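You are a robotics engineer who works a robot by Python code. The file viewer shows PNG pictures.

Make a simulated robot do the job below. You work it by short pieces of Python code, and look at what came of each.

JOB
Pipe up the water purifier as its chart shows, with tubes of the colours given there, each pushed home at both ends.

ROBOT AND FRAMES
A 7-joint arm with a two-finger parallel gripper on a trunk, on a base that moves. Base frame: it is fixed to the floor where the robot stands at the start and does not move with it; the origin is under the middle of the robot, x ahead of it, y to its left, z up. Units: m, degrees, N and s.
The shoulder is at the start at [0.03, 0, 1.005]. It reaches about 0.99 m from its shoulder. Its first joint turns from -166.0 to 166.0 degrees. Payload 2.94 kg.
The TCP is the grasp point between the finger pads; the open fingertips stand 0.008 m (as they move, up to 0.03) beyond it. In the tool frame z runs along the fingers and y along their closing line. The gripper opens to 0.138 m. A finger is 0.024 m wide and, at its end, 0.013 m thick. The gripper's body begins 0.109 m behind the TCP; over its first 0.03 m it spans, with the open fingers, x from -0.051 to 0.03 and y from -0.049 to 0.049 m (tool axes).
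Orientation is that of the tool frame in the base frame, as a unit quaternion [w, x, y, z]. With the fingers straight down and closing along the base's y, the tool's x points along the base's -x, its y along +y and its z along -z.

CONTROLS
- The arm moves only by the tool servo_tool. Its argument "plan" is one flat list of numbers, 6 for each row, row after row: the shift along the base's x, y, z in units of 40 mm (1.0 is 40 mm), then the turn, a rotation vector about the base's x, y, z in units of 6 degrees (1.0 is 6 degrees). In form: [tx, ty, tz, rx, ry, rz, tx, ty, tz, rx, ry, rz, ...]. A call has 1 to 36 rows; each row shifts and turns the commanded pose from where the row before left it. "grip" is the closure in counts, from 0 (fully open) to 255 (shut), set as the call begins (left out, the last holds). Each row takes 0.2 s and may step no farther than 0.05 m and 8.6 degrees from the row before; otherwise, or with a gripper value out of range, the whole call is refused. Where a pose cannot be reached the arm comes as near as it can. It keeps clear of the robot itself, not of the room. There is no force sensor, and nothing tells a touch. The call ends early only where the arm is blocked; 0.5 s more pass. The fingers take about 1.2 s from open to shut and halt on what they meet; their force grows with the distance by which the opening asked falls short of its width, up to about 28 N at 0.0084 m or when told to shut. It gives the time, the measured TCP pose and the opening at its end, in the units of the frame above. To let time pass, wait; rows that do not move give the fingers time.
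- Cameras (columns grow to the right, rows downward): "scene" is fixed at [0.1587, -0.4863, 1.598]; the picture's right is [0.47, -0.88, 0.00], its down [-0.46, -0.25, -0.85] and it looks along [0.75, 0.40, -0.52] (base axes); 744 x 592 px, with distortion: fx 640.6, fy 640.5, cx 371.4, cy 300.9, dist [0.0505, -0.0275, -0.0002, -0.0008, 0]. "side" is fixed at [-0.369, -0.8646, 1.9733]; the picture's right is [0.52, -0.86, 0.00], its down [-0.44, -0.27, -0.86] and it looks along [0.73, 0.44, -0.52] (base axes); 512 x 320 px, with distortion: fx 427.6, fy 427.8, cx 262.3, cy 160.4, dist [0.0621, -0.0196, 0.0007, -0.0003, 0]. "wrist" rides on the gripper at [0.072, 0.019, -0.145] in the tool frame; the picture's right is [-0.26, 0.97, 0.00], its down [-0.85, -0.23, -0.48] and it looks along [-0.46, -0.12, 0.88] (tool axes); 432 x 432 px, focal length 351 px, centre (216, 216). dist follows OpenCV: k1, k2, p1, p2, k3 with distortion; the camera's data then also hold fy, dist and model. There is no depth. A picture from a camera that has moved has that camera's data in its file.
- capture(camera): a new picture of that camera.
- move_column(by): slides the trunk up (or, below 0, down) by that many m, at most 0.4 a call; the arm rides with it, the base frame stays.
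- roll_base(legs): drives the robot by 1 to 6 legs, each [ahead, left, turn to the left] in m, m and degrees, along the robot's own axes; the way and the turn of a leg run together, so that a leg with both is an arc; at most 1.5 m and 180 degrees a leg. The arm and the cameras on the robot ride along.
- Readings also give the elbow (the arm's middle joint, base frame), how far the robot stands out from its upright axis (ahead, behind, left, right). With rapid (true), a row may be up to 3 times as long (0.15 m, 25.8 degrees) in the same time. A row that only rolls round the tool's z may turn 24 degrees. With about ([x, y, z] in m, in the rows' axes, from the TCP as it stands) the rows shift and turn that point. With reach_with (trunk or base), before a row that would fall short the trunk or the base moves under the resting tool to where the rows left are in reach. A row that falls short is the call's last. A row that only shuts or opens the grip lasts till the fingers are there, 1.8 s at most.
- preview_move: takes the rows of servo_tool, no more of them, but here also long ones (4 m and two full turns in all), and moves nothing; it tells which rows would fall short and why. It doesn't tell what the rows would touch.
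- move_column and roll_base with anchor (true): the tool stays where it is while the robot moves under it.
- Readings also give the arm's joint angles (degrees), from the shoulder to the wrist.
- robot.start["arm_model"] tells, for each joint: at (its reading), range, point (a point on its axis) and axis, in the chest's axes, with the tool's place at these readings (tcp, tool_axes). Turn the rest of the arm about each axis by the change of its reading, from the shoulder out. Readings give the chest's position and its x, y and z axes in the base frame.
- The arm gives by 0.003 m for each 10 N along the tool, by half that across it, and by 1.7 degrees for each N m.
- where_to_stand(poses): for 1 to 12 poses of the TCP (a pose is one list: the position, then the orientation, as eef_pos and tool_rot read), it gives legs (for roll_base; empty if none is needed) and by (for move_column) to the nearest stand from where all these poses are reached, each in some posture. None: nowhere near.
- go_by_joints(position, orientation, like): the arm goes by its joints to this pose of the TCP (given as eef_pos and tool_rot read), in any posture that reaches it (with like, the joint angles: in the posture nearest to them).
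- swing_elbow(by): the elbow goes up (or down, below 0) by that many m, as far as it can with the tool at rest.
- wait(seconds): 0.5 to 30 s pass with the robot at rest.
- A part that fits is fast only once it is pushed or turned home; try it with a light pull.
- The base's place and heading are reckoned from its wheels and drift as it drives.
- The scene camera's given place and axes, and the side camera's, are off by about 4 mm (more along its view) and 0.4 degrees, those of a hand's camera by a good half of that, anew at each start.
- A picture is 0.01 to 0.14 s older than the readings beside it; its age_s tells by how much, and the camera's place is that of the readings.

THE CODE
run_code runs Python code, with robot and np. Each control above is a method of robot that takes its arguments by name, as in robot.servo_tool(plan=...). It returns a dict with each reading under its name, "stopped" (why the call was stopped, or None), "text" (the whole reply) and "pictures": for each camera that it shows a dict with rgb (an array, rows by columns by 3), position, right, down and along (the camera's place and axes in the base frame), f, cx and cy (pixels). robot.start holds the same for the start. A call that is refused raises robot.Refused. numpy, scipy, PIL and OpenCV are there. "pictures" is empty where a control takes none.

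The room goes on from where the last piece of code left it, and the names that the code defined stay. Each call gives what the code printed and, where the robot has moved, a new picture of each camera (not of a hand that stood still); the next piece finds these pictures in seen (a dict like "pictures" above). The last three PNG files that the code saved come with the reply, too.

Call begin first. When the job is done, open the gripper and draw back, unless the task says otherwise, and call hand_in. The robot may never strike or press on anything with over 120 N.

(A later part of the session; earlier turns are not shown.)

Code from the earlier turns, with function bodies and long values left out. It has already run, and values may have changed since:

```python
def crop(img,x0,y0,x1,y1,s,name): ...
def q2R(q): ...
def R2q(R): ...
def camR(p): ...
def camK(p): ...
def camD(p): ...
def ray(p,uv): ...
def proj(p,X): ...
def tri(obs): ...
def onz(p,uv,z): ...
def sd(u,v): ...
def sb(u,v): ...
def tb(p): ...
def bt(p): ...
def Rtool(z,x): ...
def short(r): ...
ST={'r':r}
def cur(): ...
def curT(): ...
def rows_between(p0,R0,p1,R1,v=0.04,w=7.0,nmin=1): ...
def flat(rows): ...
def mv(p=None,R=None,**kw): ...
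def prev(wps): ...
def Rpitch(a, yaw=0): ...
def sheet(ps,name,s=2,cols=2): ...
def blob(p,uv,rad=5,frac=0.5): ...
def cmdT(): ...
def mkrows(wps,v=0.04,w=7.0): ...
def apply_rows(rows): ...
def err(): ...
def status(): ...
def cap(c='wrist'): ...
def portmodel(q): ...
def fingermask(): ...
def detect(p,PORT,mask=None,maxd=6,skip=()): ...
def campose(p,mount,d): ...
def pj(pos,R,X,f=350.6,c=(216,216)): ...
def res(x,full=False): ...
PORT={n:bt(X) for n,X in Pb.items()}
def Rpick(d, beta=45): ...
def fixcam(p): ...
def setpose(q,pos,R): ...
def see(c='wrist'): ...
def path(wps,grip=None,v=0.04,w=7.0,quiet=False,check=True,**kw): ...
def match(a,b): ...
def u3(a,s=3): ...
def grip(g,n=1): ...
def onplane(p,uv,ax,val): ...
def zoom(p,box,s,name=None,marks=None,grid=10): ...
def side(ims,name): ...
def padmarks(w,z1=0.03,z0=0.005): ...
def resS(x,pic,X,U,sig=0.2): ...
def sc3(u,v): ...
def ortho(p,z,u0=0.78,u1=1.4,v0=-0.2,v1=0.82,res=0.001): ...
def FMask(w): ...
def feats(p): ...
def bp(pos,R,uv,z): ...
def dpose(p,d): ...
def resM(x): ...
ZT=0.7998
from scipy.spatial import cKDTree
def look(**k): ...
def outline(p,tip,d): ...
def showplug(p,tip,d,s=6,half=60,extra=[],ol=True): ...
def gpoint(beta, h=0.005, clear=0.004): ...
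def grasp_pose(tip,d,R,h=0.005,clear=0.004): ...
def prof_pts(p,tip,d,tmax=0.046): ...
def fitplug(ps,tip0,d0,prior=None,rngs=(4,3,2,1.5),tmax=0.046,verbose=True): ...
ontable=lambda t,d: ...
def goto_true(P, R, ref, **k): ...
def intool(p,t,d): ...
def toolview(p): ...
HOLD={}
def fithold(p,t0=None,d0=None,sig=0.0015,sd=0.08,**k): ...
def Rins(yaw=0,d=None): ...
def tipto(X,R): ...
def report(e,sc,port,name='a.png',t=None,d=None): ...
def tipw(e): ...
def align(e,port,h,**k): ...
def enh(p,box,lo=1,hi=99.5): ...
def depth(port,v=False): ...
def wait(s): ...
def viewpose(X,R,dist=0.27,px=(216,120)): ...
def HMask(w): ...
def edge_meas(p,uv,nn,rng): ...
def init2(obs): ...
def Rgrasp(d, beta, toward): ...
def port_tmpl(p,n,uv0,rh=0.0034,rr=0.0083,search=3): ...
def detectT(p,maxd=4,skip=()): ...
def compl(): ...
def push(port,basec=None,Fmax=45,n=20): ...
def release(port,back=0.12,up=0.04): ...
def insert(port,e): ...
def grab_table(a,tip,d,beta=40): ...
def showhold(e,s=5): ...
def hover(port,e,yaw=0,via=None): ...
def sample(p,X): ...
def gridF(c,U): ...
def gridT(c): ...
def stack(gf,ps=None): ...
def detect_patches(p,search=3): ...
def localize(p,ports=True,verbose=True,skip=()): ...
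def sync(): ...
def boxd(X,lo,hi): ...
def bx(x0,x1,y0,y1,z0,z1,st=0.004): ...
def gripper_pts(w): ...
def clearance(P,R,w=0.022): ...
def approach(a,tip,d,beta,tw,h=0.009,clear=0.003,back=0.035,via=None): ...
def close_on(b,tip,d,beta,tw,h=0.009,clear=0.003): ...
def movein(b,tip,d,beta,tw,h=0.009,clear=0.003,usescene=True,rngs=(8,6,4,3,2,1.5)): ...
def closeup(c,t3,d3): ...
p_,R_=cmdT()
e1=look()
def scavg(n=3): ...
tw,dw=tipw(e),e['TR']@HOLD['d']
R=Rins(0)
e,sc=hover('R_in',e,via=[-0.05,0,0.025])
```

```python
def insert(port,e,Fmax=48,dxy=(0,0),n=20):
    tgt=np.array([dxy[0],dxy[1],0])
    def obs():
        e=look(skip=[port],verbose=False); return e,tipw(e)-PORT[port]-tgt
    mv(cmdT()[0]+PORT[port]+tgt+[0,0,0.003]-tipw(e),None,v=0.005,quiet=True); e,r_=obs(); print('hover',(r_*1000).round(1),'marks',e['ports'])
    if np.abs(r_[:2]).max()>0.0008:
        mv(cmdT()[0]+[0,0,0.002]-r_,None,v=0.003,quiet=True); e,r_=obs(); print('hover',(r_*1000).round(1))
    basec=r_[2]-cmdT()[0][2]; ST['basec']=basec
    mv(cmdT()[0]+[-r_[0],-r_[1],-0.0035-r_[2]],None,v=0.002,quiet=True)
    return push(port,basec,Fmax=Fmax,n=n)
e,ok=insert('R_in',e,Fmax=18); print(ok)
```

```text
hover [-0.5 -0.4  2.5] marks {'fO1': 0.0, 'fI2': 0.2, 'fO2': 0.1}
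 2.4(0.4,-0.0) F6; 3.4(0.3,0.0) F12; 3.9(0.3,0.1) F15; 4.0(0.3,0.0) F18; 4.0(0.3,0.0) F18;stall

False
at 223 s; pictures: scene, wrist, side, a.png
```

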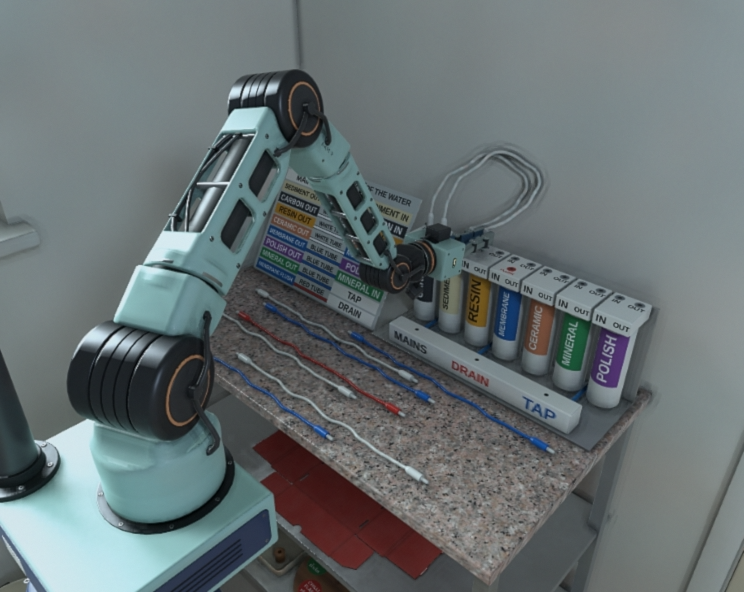

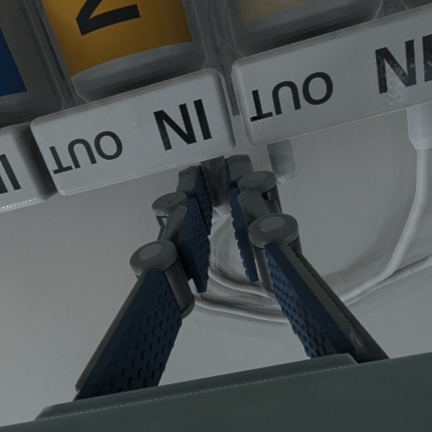

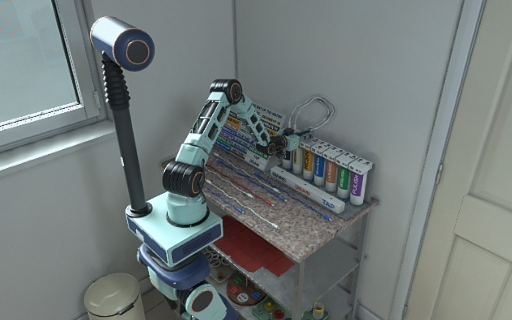

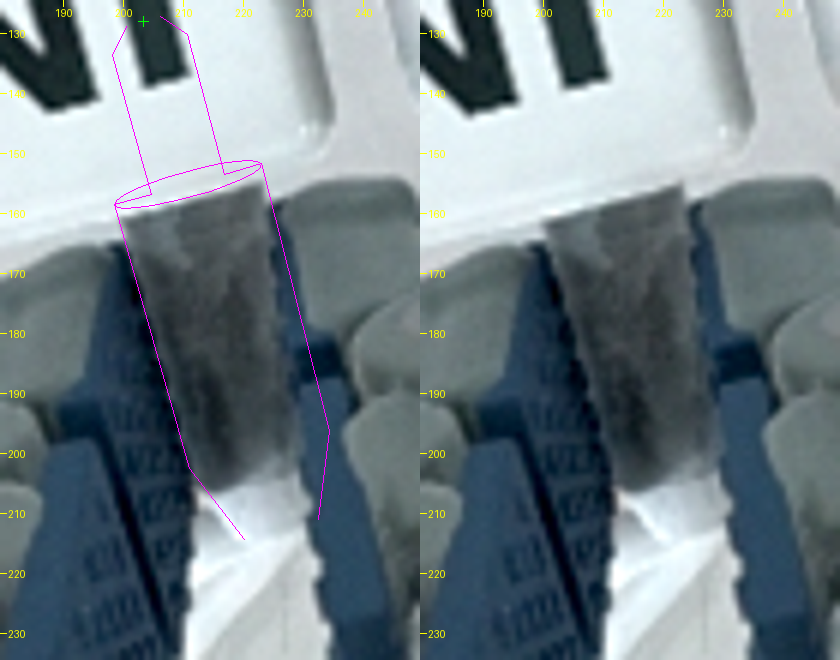

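```python
e,ok=push('R_in',ST['basec'],Fmax=28); print(ok)
```

```text
4.3(0.3,0.1) F-2; 4.3(0.3,0.1) F16; 7.1(0.4,0.0) F11; 7.6(0.4,0.0) F25; 8.0(0.4,0.0) F25; 8.0(0.4,0.0) F28; 8.0(0.4,0.0) F28;stall

False
at 228 s; pictures: scene, wrist, side, a.png
```

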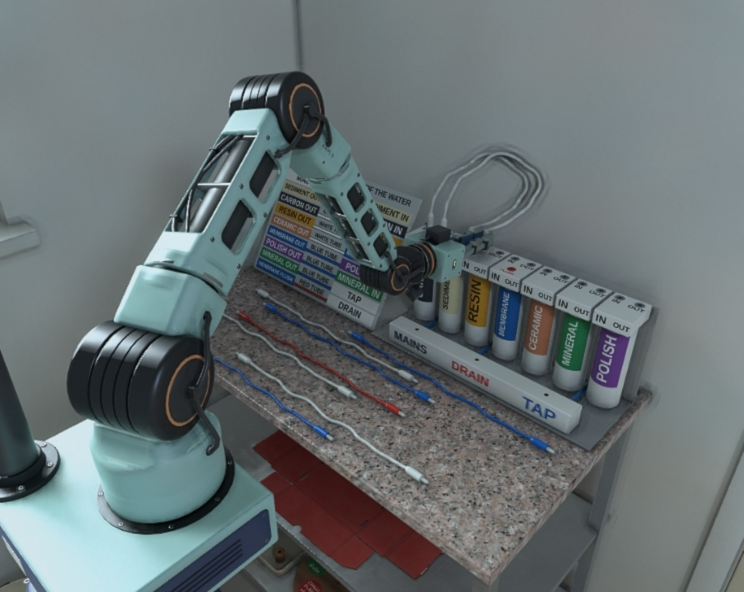

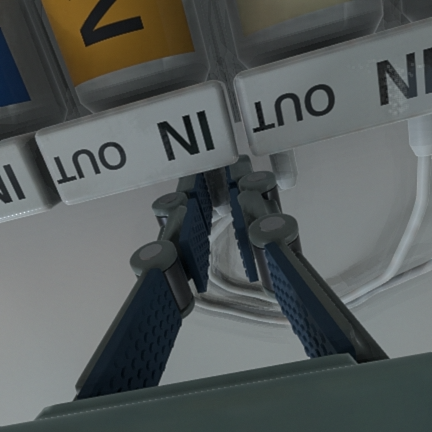

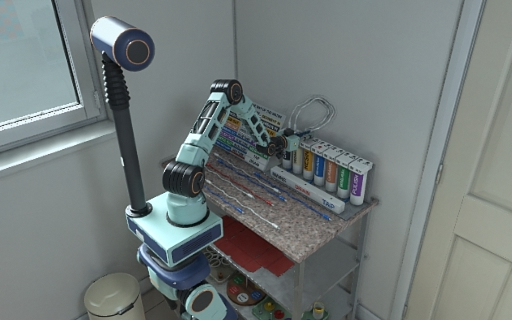

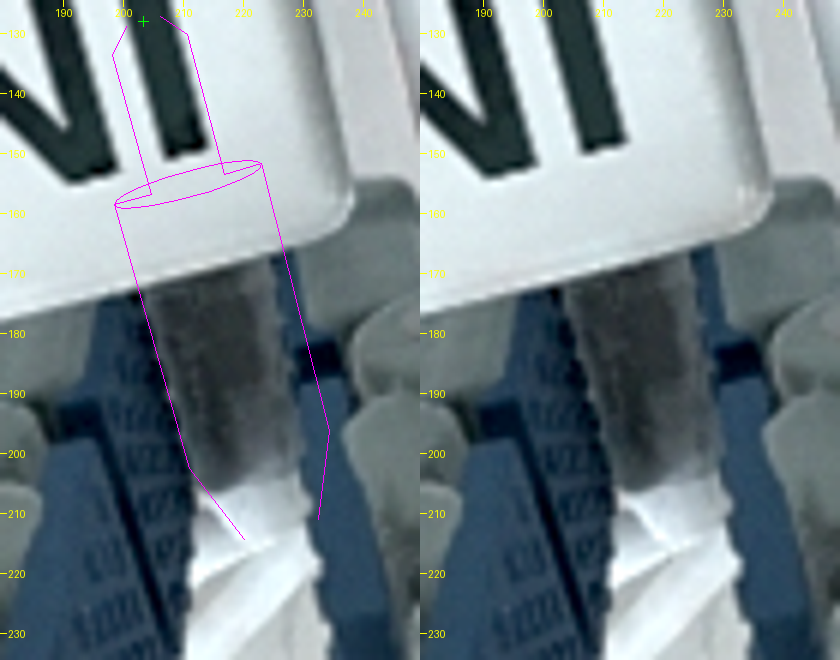

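```python
tipP=PORT['R_in']+[0,0,-0.008]; dP=np.array([0,0,-1.])
grip(216); e=look(skip=['R_in'])
R=Rpitch(45,0); P,g,dt=grasp_pose(tipP,dP,R,h=0.008,clear=0.0035); P=P-R@[0,-0.0006,0]; print(clearance(P,R))
goto_true(P+[-0.002,0,0.002],R,e,v=0.006,w=3); c=look(skip=['R_in'])
goto_true(P,R,c,v=0.006,w=3); c=look(skip=['R_in']); sc=see('scene')
t3,d3=fitplug([c],tipP,dP,lambda t,dd:list((t-tipP)[:2]/0.0002)+list(dd[:2]/0.01)); print(((t3-PORT['R_in'])*1000).round(1),intool(c,t3,d3))
side([showplug(c,t3,d3,6),showplug(c,t3,d3,6,ol=False)],'a.png')
```

```text
grip 216 w 0.0216 
loc: granite 0 0 marks 2 maxres 0.0 corr [ 0.  -0.2 -0.3] [ 0.04  0.01 -0.01] tool-cmd [-0.9 -0.   0. ] [-0.03 -0.26 -0.26]
{'finger': ('heads', 9.6), 'knuckle': ('heads', 28.0), 'body': ('heads', 109.5), 'cam': ('heads', 132.0)}
t 232.0 cmd [1.2476 0.1939 1.0556] z [ 0.7   0.   -0.71] err [-1.4  0.9  0.2] [ 0.  -0.   0.2] w 0.0216 J [-21  42 -16  86  14   9   0] trunk 1.183 
loc: granite 0 0 marks 12 maxres 0.3 corr [ 0.4 -0.8  1.3] [-0.11  0.02  0.03] tool-cmd [-0.9  0.6  1. ] [-0.12  0.01  0.16]
t 232.6 cmd [1.2496 0.1933 1.0526] z [ 0.71 -0.   -0.71] err [-0.3 -0.6  0.8] [-0.1  0.3 -0. ] w 0.0216 J [-21  43 -17  86  14   9   1] trunk 1.183 
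loc: granite 0 0 marks 12 maxres 0.3 corr [-0.4  0.2  0.7] [-0.07  0.02  0.04] tool-cmd [-0.6  0.1  1.2] [-0.14  0.24  0.05]
plug tip [1.2697 0.1932 1.0064] d [-0.005 -0.004 -1.   ] inl 25/50
[ 0.  -0.  -8.5] (array([ 0.0186, -0.0001,  0.0482]), array([ 0.7078, -0.0041,  0.7064]))
at 233 s; pictures: scene, wrist, side, a.png
```

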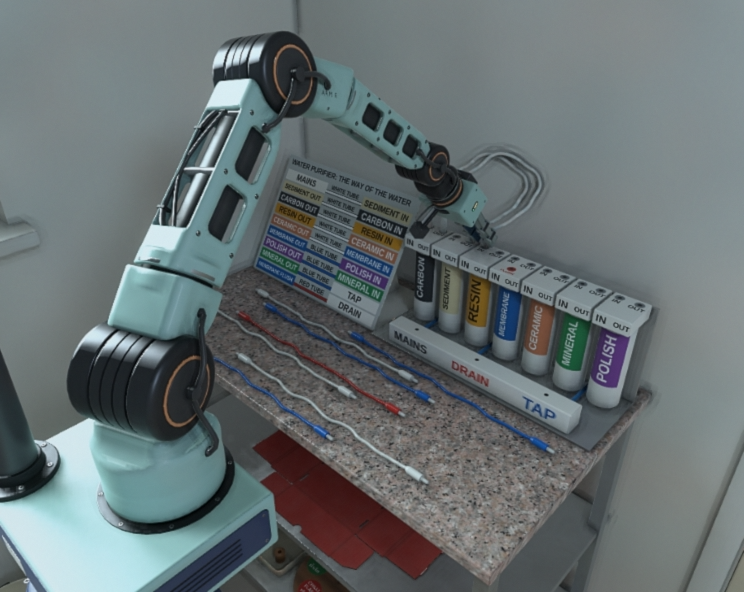

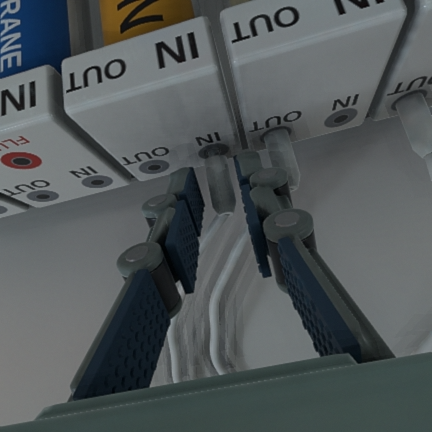

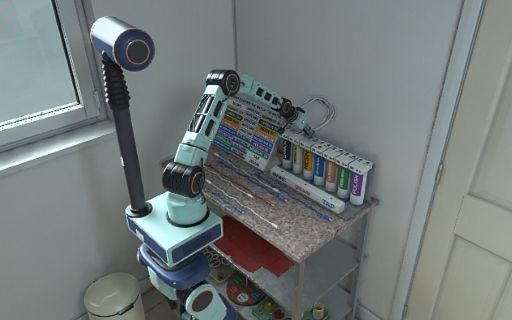

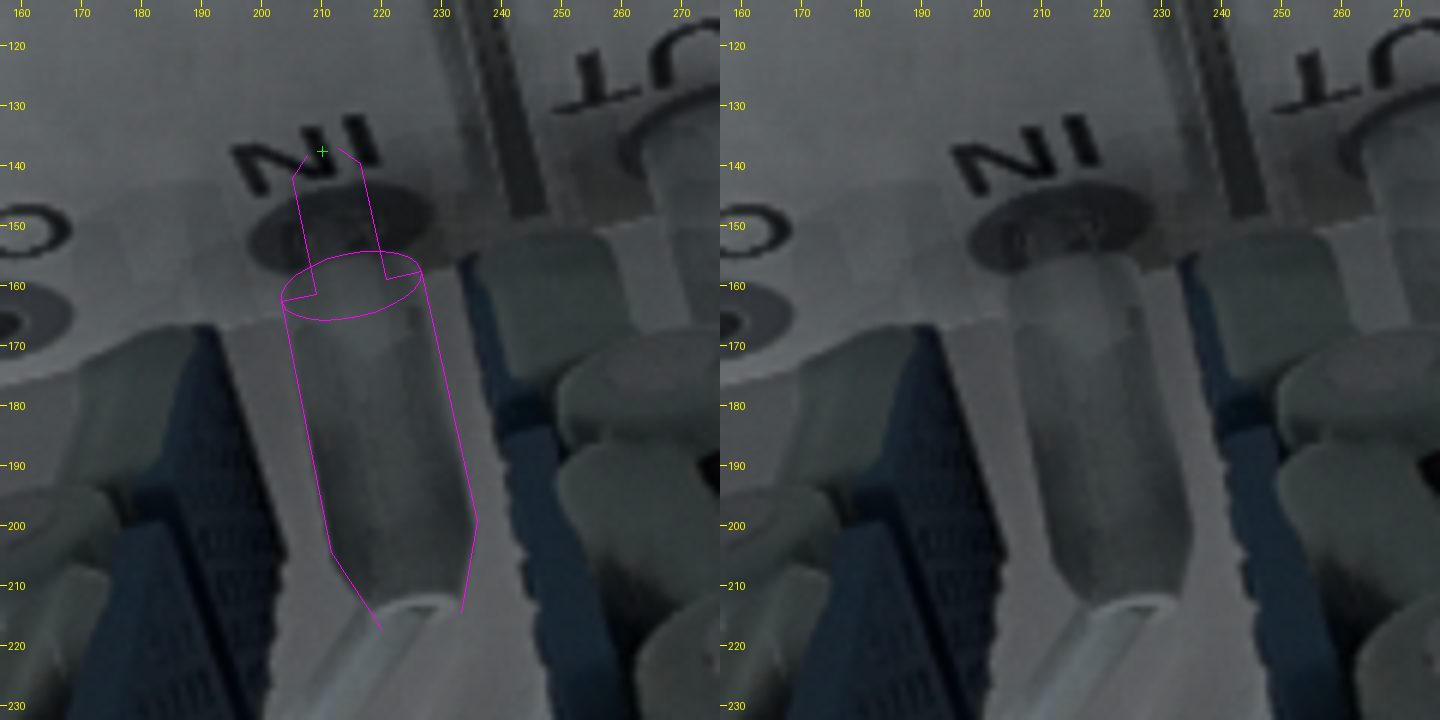

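```python
t3=PORT['R_in']+[0,0,-0.0082]
grip(255); c2=look(skip=['R_in']); HOLD['t'],HOLD['d']=intool(c2,t3,dP); print(HOLD)
e,ok=push('R_in',None,Fmax=48); print(ok)
```

```text
grip 255 w 0.0125 
loc: granite 0 0 marks 12 maxres 0.3 corr [-0.4  0.2  0.8] [-0.07  0.02  0.04] tool-cmd [-0.5  0.1  1.1] [-0.15  0.24  0.04]
{'t': array([ 0.0185, -0.0001,  0.0479]), 'd': array([0.7042, 0.0004, 0.71  ]), 't0': array([ 0.0144, -0.0006,  0.0513]), 'd0': array([0.6538, 0.0005, 0.7567])}
 8.2(0.0,-0.0) F-0; 8.2(0.0,0.0) F12; 8.7(0.1,0.0) F23; 9.6(0.1,0.1) F32; 10.0(0.1,0.1) F36; 13.1(0.2,0.1) F30; 13.9(0.2,0.1) F32; 13.9(0.2,0.2) F39;
pull test: depth 13.9 -> 13.8, F~-8
True
at 244 s; pictures: scene, wrist, side, a.png
```

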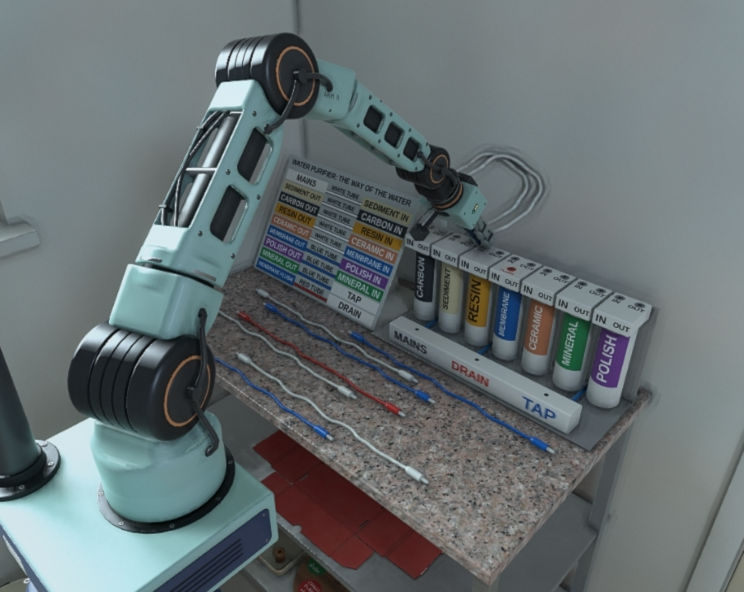

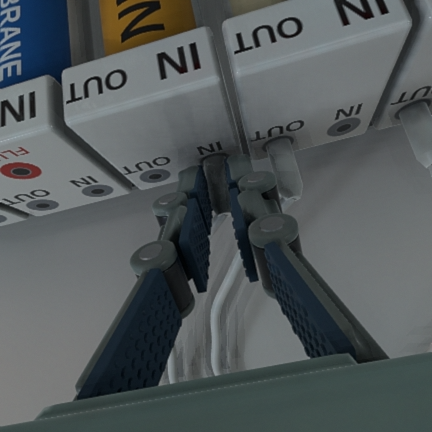

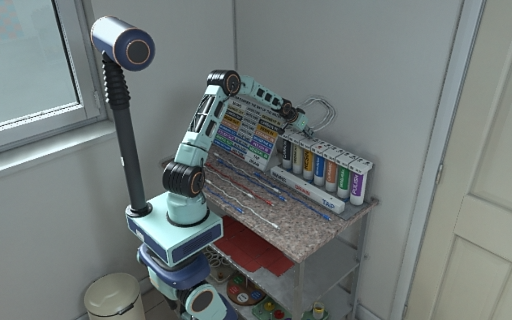

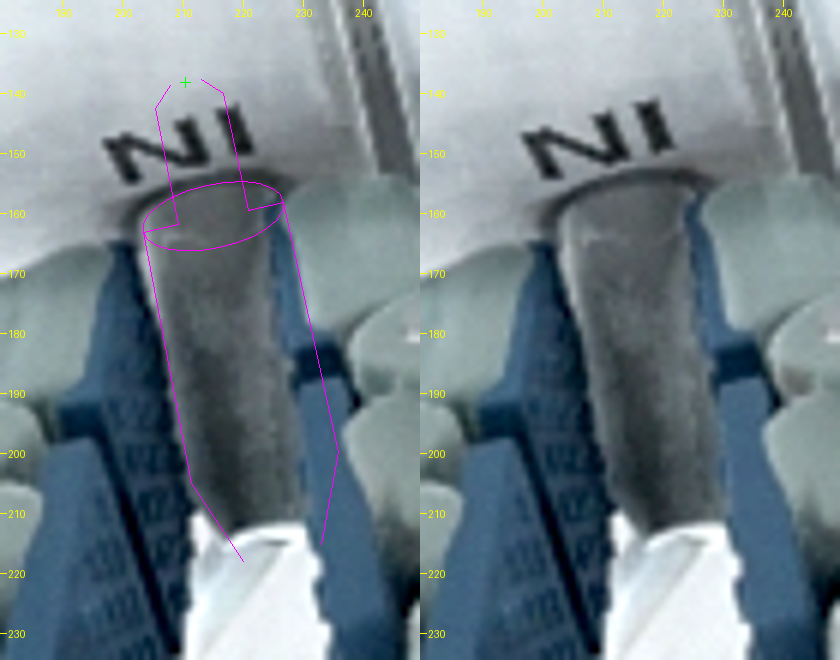

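```python
release('R_in'); sync()
def hover_table(tip,d,via,beta=40):
    tip=np.array([tip[0],tip[1],ZT+0.0065]); d=np.array([d[0],d[1],0.]); d/=np.linalg.norm(d); R=Rpick(d,beta); P,g,dt=grasp_pose(tip,d,R); print(clearance(P,R))
    path(via+[(P+[0,0,0.04],R)]); sync()
    a=look(); tip,d=fitplug([a],tip,d,ontable,rngs=(6,4,3,2,1.5)); side([showplug(a,tip,d,6,70)],'a.png'); return a,tip,d
a,tip,d=hover_table([0.8715,0.5095],[0,1],[([1.02,0.25,1.05],Rpitch(20,0)),([0.93,0.35,1.0],Rpitch(0,-80))])
```

```text
grip 216 w 0.0217 
t 247.1 cmd [1.1296 0.1934 1.087 ] z [ 0.71 -0.   -0.71] err [-0.9 -0.5  0. ] [ 0.  -0.3  0.2] w 0.0212 J [-33  25 -25 112  13   1   2] trunk 1.183 
{'finger': ('table', 1.5), 'knuckle': ('table', 18.0), 'body': ('table', 60.3), 'cam': ('table', 155.9)}
t 252.3 cmd [0.8715 0.4614 0.8691] z [-0.    0.77 -0.64] err [0.5 1.6 0.5] [ 0.2  0.1 -0.2] w 0.0212 J [-29  52  -7 118 106  52  15] trunk 1.185 
loc: granite 86 66 marks 0 maxres 0 corr [ 0.4 -1.3  0.2] [-0.01 -0.29 -0.05] tool-cmd [ 1.1 -2.4 -0.3] [-0.07 -0.24 -0.04]
plug tip [0.8725 0.5106 0.8064] d [ 0.001  1.    -0.   ] inl 34/50
at 252 s; pictures: scene, wrist, side, a.png
```

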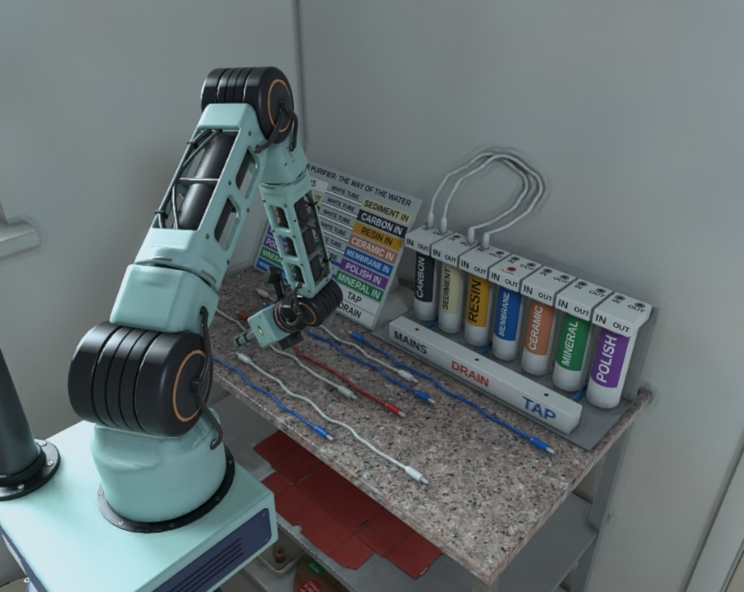

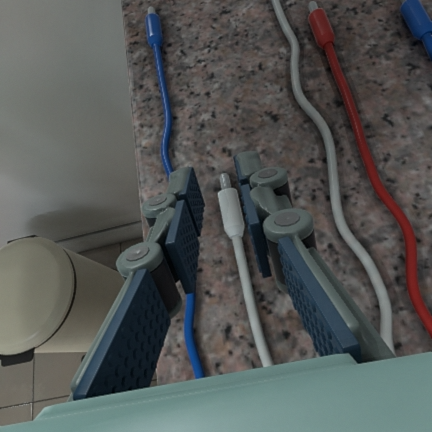

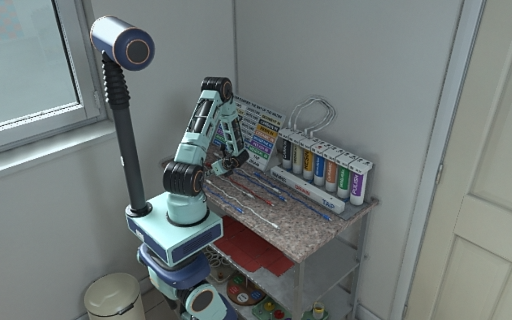

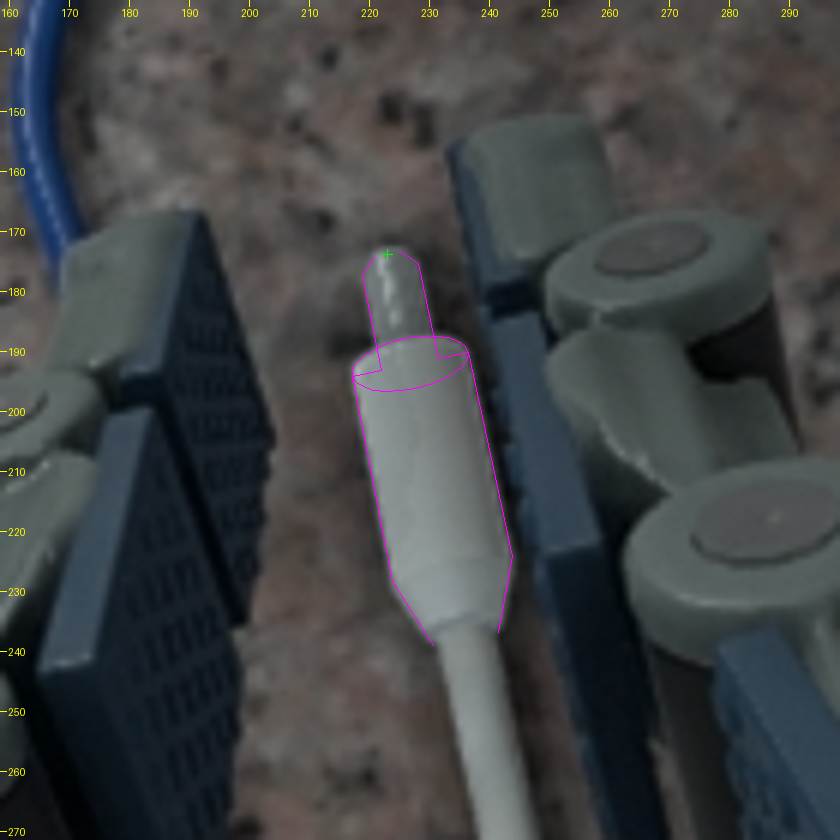

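```python
c,c2,t3,d3=grab_table(a,tip,d)
sync(); p_,R_=cmdT(); R=Rins(0)
path([(p_+[0,0,0.02],None,0.01),(p_+[0.04,-0.05,0.15],None,0.025)]); e1=see()
path([(tipto([1.03,0.23,1.02],R),R)],v=0.02,w=5); e=look(); sc=see('scene')
side([showhold(c2),showhold(e1),showhold(e)],'a.png')
```

```text
plug tip [0.8725 0.5108 0.8065] d [0.005 1.    0.003] inl 34/50
loc: granite 52 38 marks 0 maxres 0 corr [ 1.  -1.1  1.1] [-0.02 -0.05 -0.09] tool-cmd [ 1.4 -2.5  0.3] [0.13 0.14 0.24]
plug tip [0.8725 0.5107 0.8066] d [0.002 1.    0.006] inl 48/50
(array([ 0.0137, -0.0011,  0.0504]), array([ 0.6473, -0.0071,  0.7622])) corner mm 0.8
grip 255 w 0.0137 
plug tip [0.873  0.5107 0.8066] d [0.004 1.    0.006] inl 32/50
[ 0.0135 -0.0008  0.0504] [ 0.6469 -0.0056  0.7625]
t 256.9 cmd [0.9117 0.4152 0.9772] z [ 0.    0.77 -0.64] err [ 0.  -1.3 -0.8] [0. 0. 0.] w 0.0137 J [-25  37 -13 118  87  55  33] trunk 1.185 
t 262.3 cmd [1.0077 0.2305 1.0672] z [ 0.65  0.   -0.76] err [-0.9  0.3  2.6] [-0.1  0.1 -0.4] w 0.0137 J [-68  19 -52 129   2   1  21] trunk 1.185 
loc: granite 88 84 marks 4 maxres 0.1 corr [ 0.1 -0.1 -0.7] [0.04 0.02 0.01] tool-cmd [-1.3  0.6  1.8] [-0.02  0.14 -0.28]
at 263 s; pictures: scene, wrist, side, a.png
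```

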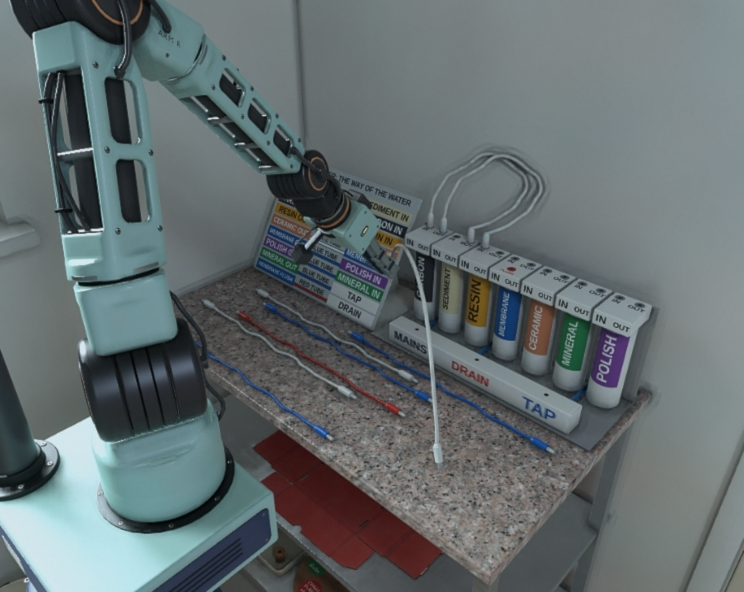

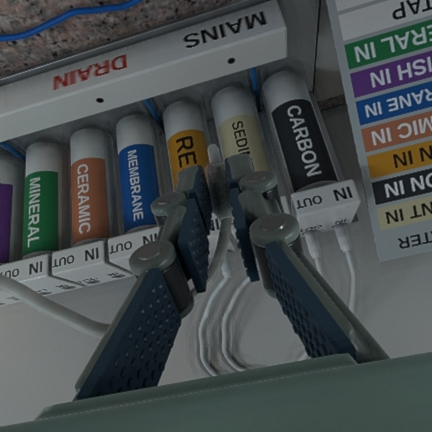

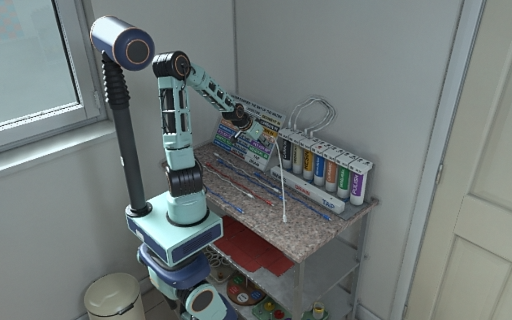

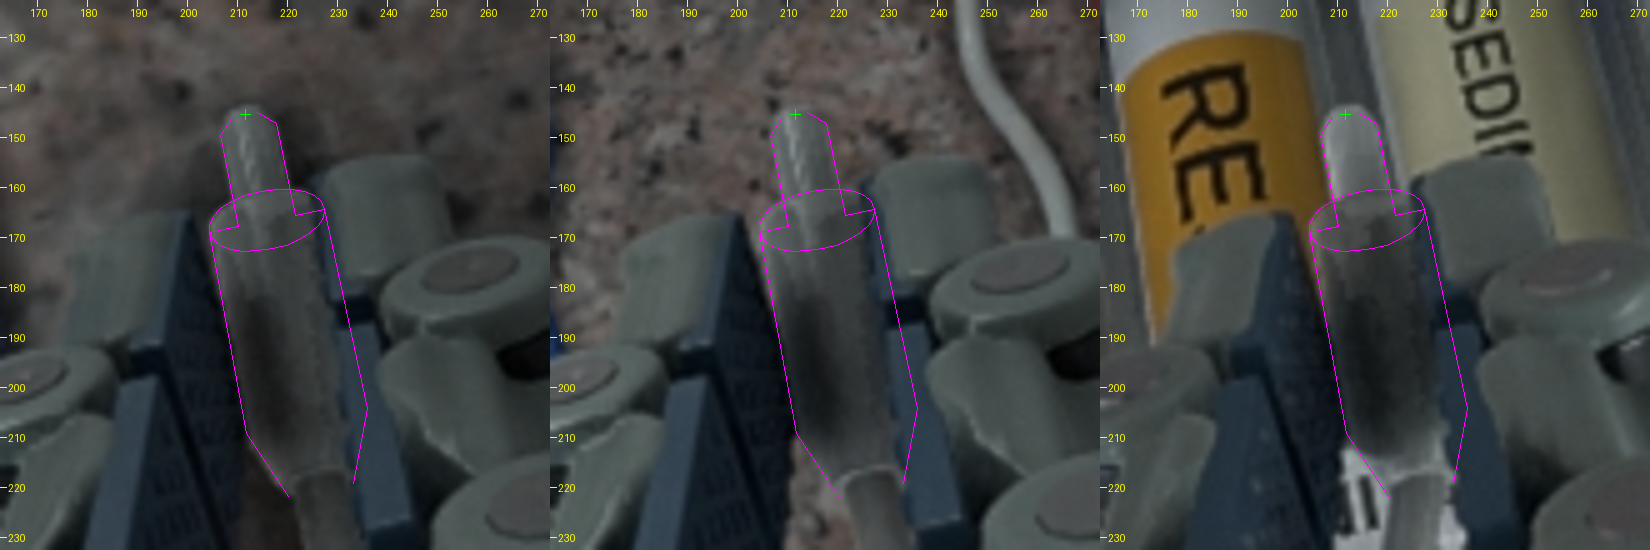

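```python
e,sc=hover('R_out',e,via=[-0.09,-0.005,0.012])
zoom(sc,(340,130,600,470),3,'b.png',grid=20)
```

```text
t 271.5 cmd [1.2486 0.1582 1.0723] z [ 0.65  0.   -0.76] err [-1.6 -0.3  1.3] [ 0.  -0.2  0.1] w 0.0137 J [-10  40  -7  82   1  17   6] trunk 1.185 
loc: granite 0 0 marks 14 maxres 0.4 corr [-0.7 -0.1  0.2] [ 0.04 -0.02 -0.02] tool-cmd [-2.  -0.3  1.1] [-0.01 -0.26  0.06]
tip-port mm [-0.5 -0.9 11.4] d [ 0.004 -0.    -1.   ]
at 273 s; pictures: scene, wrist, side, a.png, b.png
```

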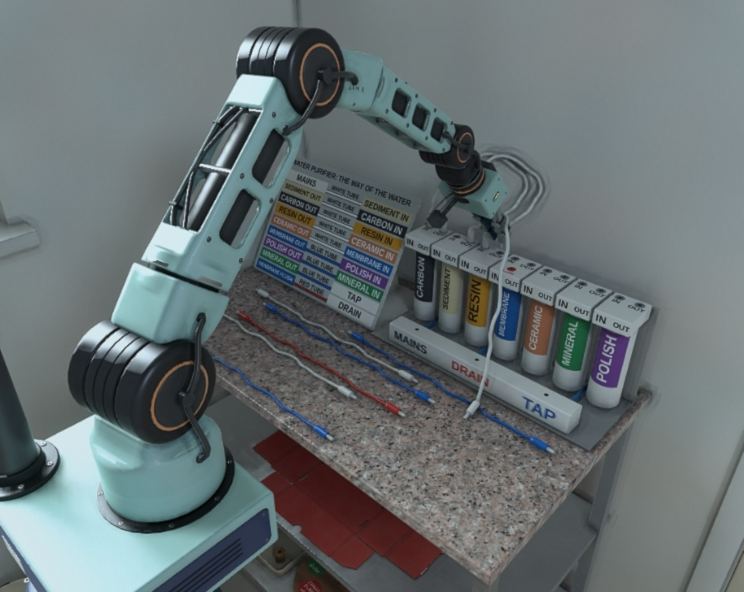

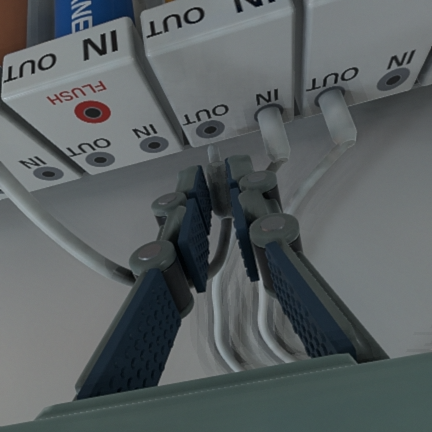

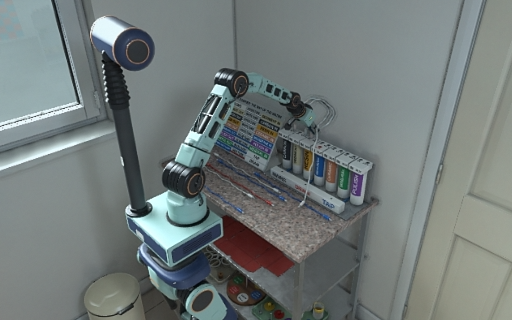

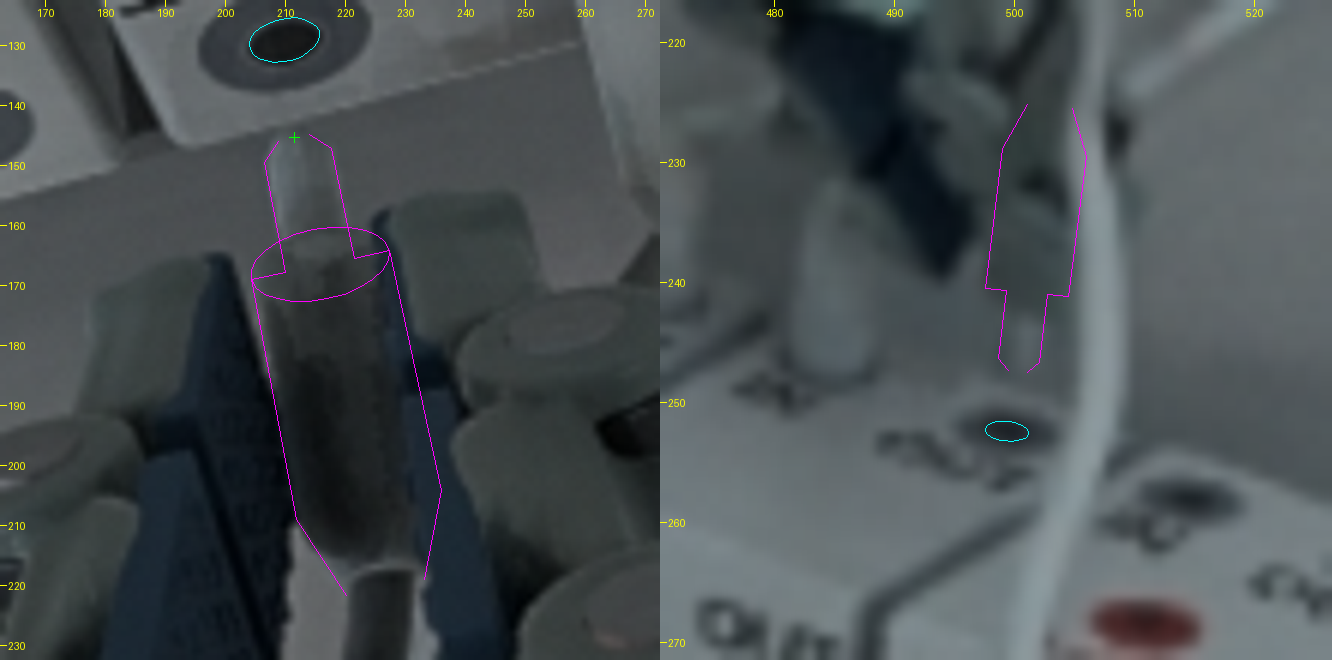

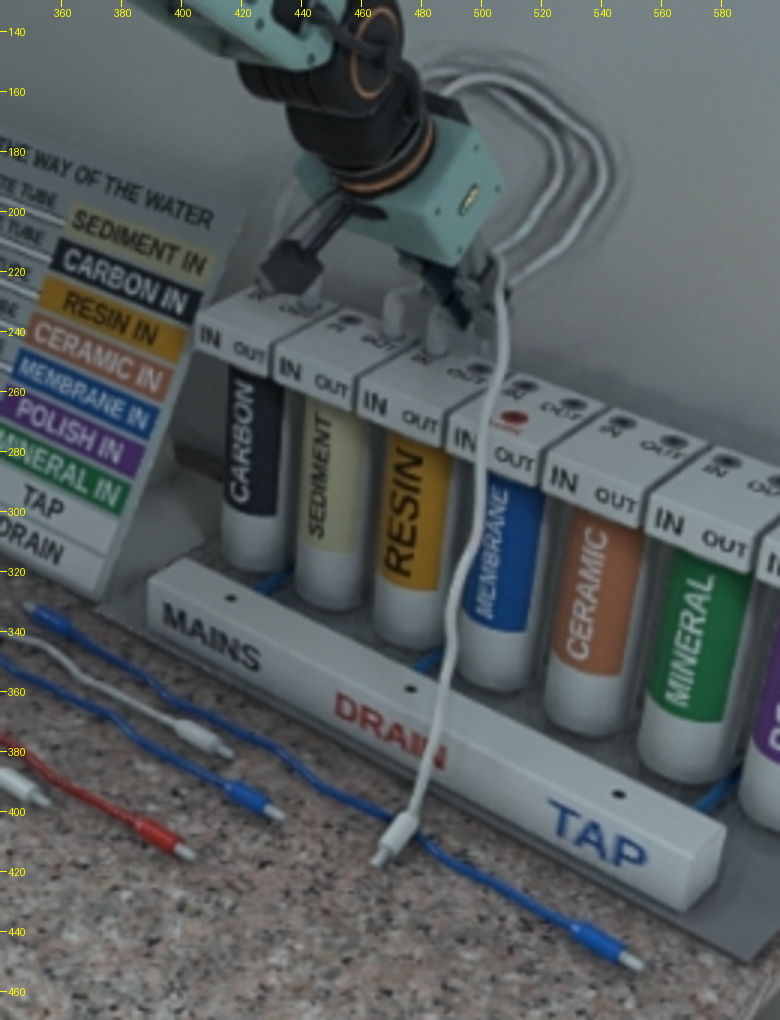

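```python
e,ok=insert('R_out',e); print(ok)
```

```text
hover [ 0.7 -0.1  2.7] marks {'S_in': 0.4, 'M_in': 0.1, 'M_out': 0.0, 'Ce_in': 0.0, 'FL': 0.4, 'tO1': 0.2, 'tI2': 0.1, 'tO2': 0.1, 'fO2': 0.0, 'tI3': 0.2, 'tO3': 0.2, 'fI3': 0.3, 'tI4': 0.3}
 3.0(0.1,-0.3) F2; 4.4(0.1,-0.2) F8; 7.7(0.1,-0.2) F7; 8.3(0.1,-0.2) F16; 9.1(0.1,-0.2) F25; 9.6(0.1,-0.2) F29; 10.1(0.1,-0.2) F33; 10.5(0.2,-0.3) F38; 14.2(0.2,-0.2) F29; 14.3(0.3,-0.2) F35;
pull test: depth 14.3 -> 14.3, F~-8
True
at 290 s; pictures: scene, wrist, side, a.png
```

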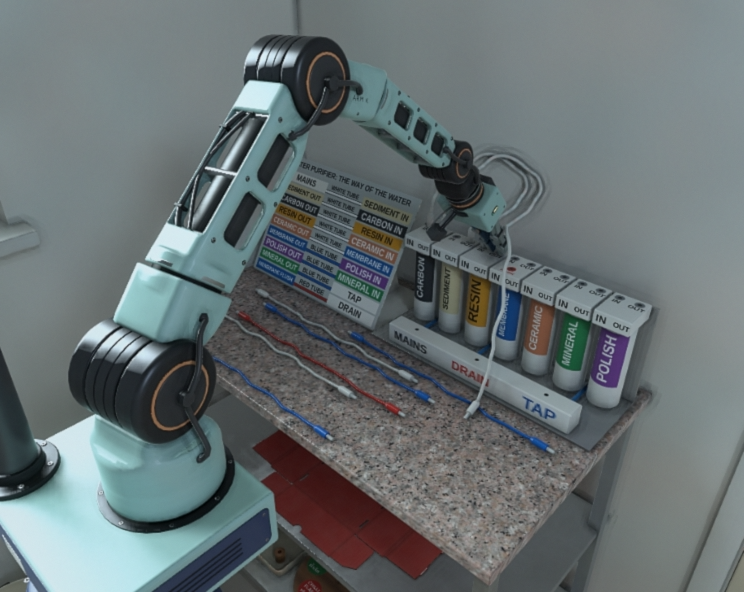

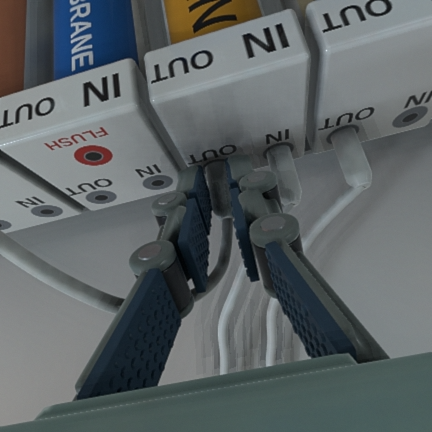

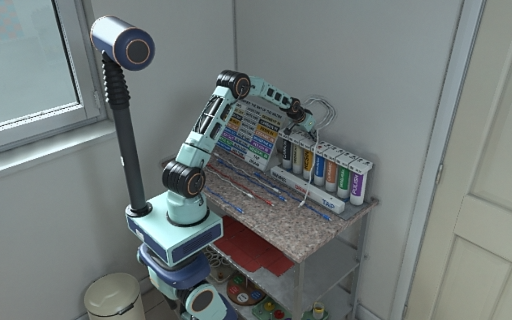

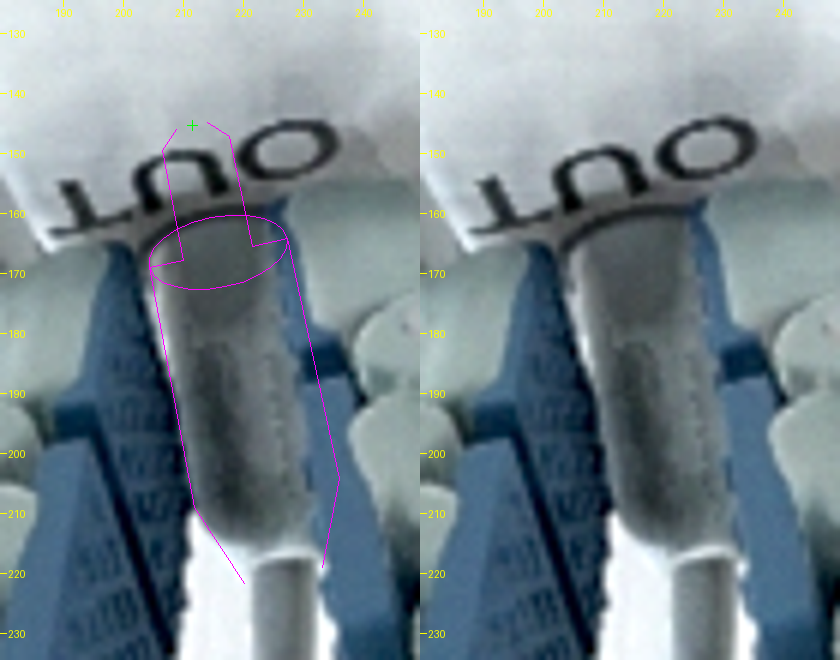

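```python
release('R_out'); sync()
def view_free(px,via,pitch=15,yaw=0,z=ZT+0.003,dist=0.28):
    sc=see('scene'); ft=onz(sc,px,z); print(ft)
    R=Rpitch(pitch,yaw); Pv=viewpose(ft+[0,0,0.012],R,dist,(200,105))
    path(via+[(Pv,R)],v=0.03); sync()
    a=look(); sc=see('scene'); c_=proj(sc,ft); c2=proj(a,ft)
    side([zoom(a,(c2[0]-70,c2[1]-50,c2[0]+90,c2[1]+110),5),zoom(sc,(c_[0]-30,c_[1]-42,c_[0]+30,c_[1]+18),12)],'a.png'); return a,sc
a,sc=view_free((465,417),[([1.02,0.16,1.07],Rpitch(30,0))])
```

```text
grip 216 w 0.0212 
t 292.8 cmd [1.1284 0.1585 1.0869] z [ 0.65  0.   -0.76] err [-2.  -1.5  0. ] [ 0.1 -0.2  0. ] w 0.0212 J [-18  23 -12 110  -1   8   9] trunk 1.184 
[1.0416 0.0535 0.8028]
t 295.3 cmd [1.0305 0.0615 0.9451] z [ 0.26 -0.   -0.97] err [ 1.5  1.5 -0.1] [-0.2  0.1 -0. ] w 0.0212 J [  0  33  -5 110   9  22 -12] trunk 1.184 
loc: granite 597 575 marks 0 maxres 0 corr [ 0.1 -0.1  0.6] [ 0.03  0.05 -0.01] tool-cmd [-1.   0.1  1.1] [ 0.05  0.13 -0.02]
at 295 s; pictures: scene, wrist, side, a.png
```

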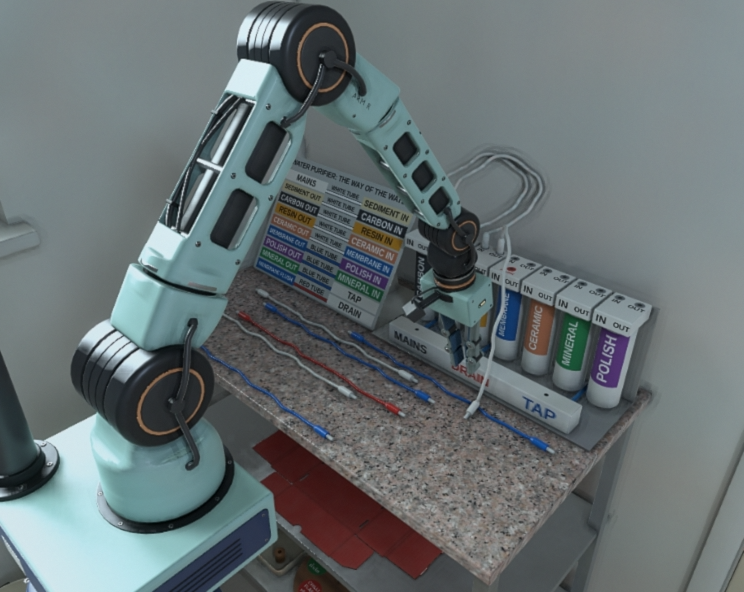

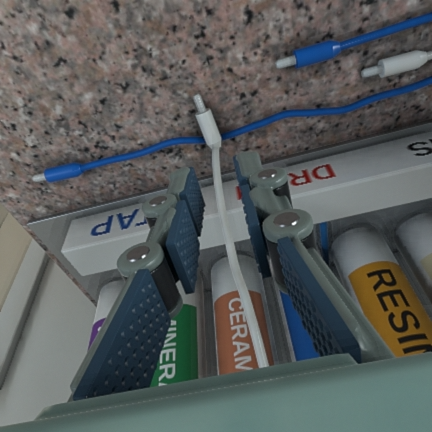

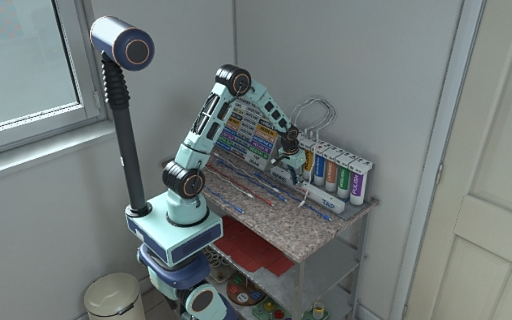

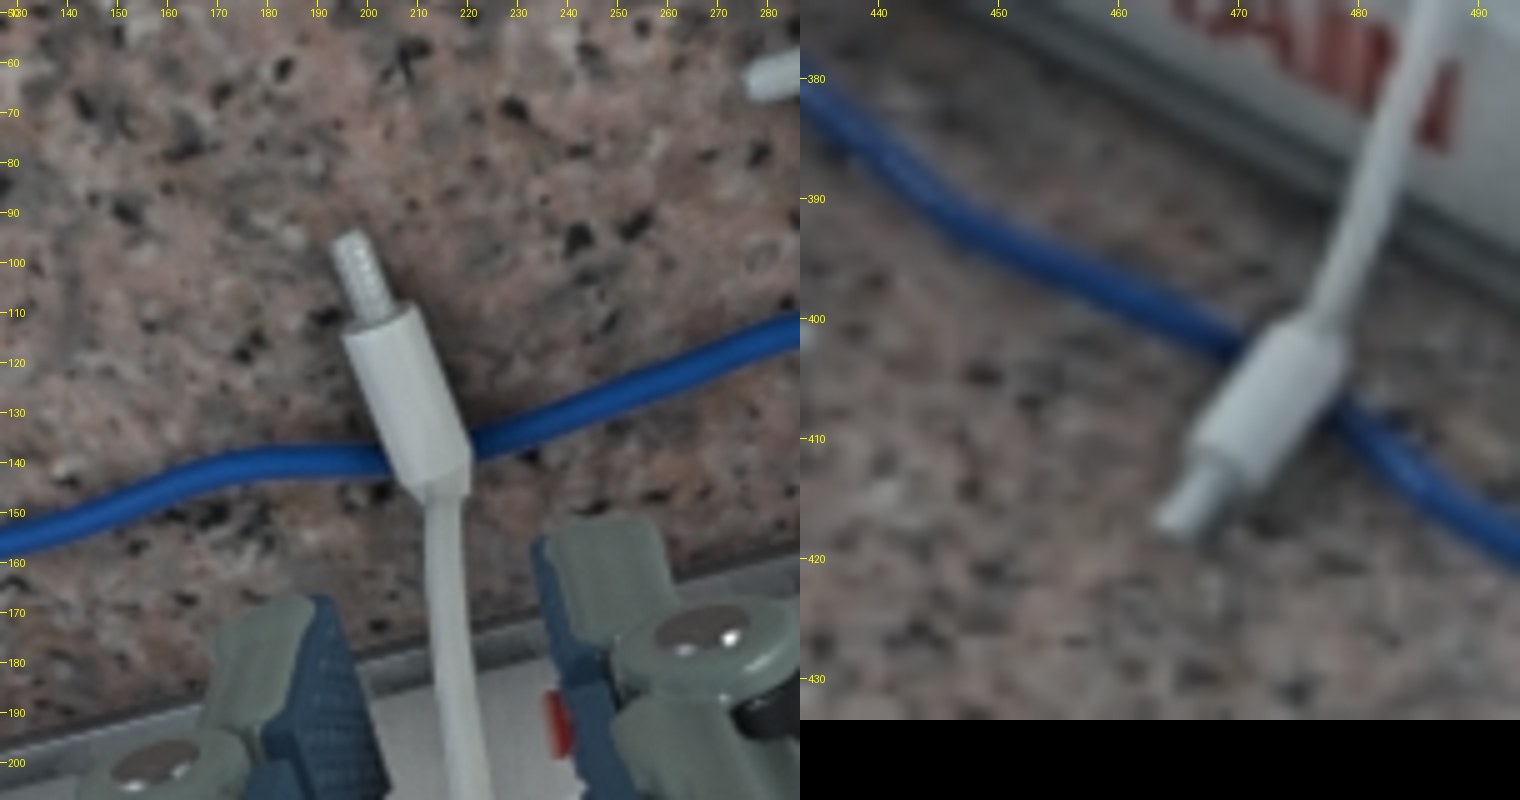

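```python
tip,d=init2([(a,(196,94.5),(215,146)),(sc,(464.3,417.3),(477,401.5))])
tip,d=fitplug([a,sc],tip,d)
side([showplug(a,tip,d,6,50),showplug(sc,tip,d,12,25)],'a.png')
def curve3d(pa,ca,pb,cb):
    # polyline ca in picture pa, polyline cb in pb -> 3D points for the points of ca
    cb=np.array(cb,float); t=np.linspace(0,len(cb)-1,400); cbd=np.stack([np.interp(t,np.arange(len(cb)),cb[:,k]) for k in(0,1)],1); out=[]
    for uv in ca:
        o,dd=ray(pa,uv); X=o+dd*np.linspace(0.08,0.5,420)[:,None]; q=proj(pb,X)
        D=np.linalg.norm(q[:,None]-cbd[None],axis=2).min(1); out.append(X[D.argmin()])
    return np.array(out)
tube=curve3d(a,[(215,150),(219,195),(229,250),(247,300),(264,360)],sc,[(477,401),(485,375),(490,355),(493,335),(497,315),(503,295),(504,275),(508,250)])
print(tube)
def tubeclear(P,R,tube,w=0.022):
    t=np.linspace(0,len(tube)-1,80); C=np.stack([np.interp(t,np.arange(len(tube)),tube[:,k]) for k in range(3)],1)
    return {k:round(float(cKDTree(P+X@R.T).query(C)[0].min()-0.003)*1000,1) for k,X in gripper_pts(w).items()}
for beta in (60,66,72):
  for tw in ([0,0,-1],[0,0.15,-1]):
    R=Rgrasp(d,beta,tw); P,g,dt=grasp_pose(tip,d,R,h=0.0065,clear=0.003); print(beta,tw,R[:,2].round(2),clearance(P,R),tubeclear(P,R,tube))
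```

```text
init [1.0378 0.0528 0.8048] [-0.98 -0.07 -0.2 ] [array([-0.1,  0.5]), array([-0.2,  0.1])]
plug tip [1.0399 0.0528 0.8034] d [-0.972 -0.092 -0.218] inl 81/100
[[1.0816 0.0559 0.8185]
 [1.0919 0.0533 0.8646]
 [1.1034 0.0539 0.9104]
 [1.1149 0.0597 0.9444]
 [1.126  0.063  0.9788]]
60 [0, 0, -1] [-0.3  -0.03 -0.95] {'finger': ('table', 5.6), 'knuckle': ('bar', 24.6), 'body': ('heads', 4.4), 'cam': ('heads', 125.9)} {'finger': 5.6, 'knuckle': 3.4, 'body': 2.9, 'cam': 55.2}
60 [0, 0.15, -1] [-0.31  0.1  -0.94] {'finger': ('table', 2.1), 'knuckle': ('bar', 20.1), 'body': ('heads', 0.8), 'cam': ('heads', 122.1)} {'finger': 6.8, 'knuckle': -1.4, 'body': 1.5, 'cam': 55.9}
66 [0, 0, -1] [-0.2  -0.02 -0.98] {'finger': ('table', 5.8), 'knuckle': ('bar', 30.1), 'body': ('heads', 23.9), 'cam': ('heads', 147.5)} {'finger': 5.5, 'knuckle': 3.6, 'body': 1.7, 'cam': 70.8}
66 [0, 0.15, -1] [-0.21  0.12 -0.97] {'finger': ('table', 2.3), 'knuckle': ('bar', 25.5), 'body': ('heads', 20.1), 'cam': ('heads', 143.7)} {'finger': 6.7, 'knuckle': 1.6, 'body': -1.7, 'cam': 71.5}
72 [0, 0, -1] [-0.09 -0.01 -1.  ] {'finger': ('table', 6.0), 'knuckle': ('table', 33.7), 'body': ('heads', 44.8), 'cam': ('bar', 154.6)} {'finger': 5.9, 'knuckle': 4.3, 'body': 0.6, 'cam': 85.7}
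72 [0, 0.15, -1] [-0.11  0.13 -0.98] {'finger': ('table', 2.5), 'knuckle': ('table', 28.8), 'body': ('heads', 40.7), 'cam': ('bar', 150.8)} {'finger': 7.1, 'knuckle': 5.0, 'body': 0.0, 'cam': 86.3}
at 295 s; pictures: a.png
```

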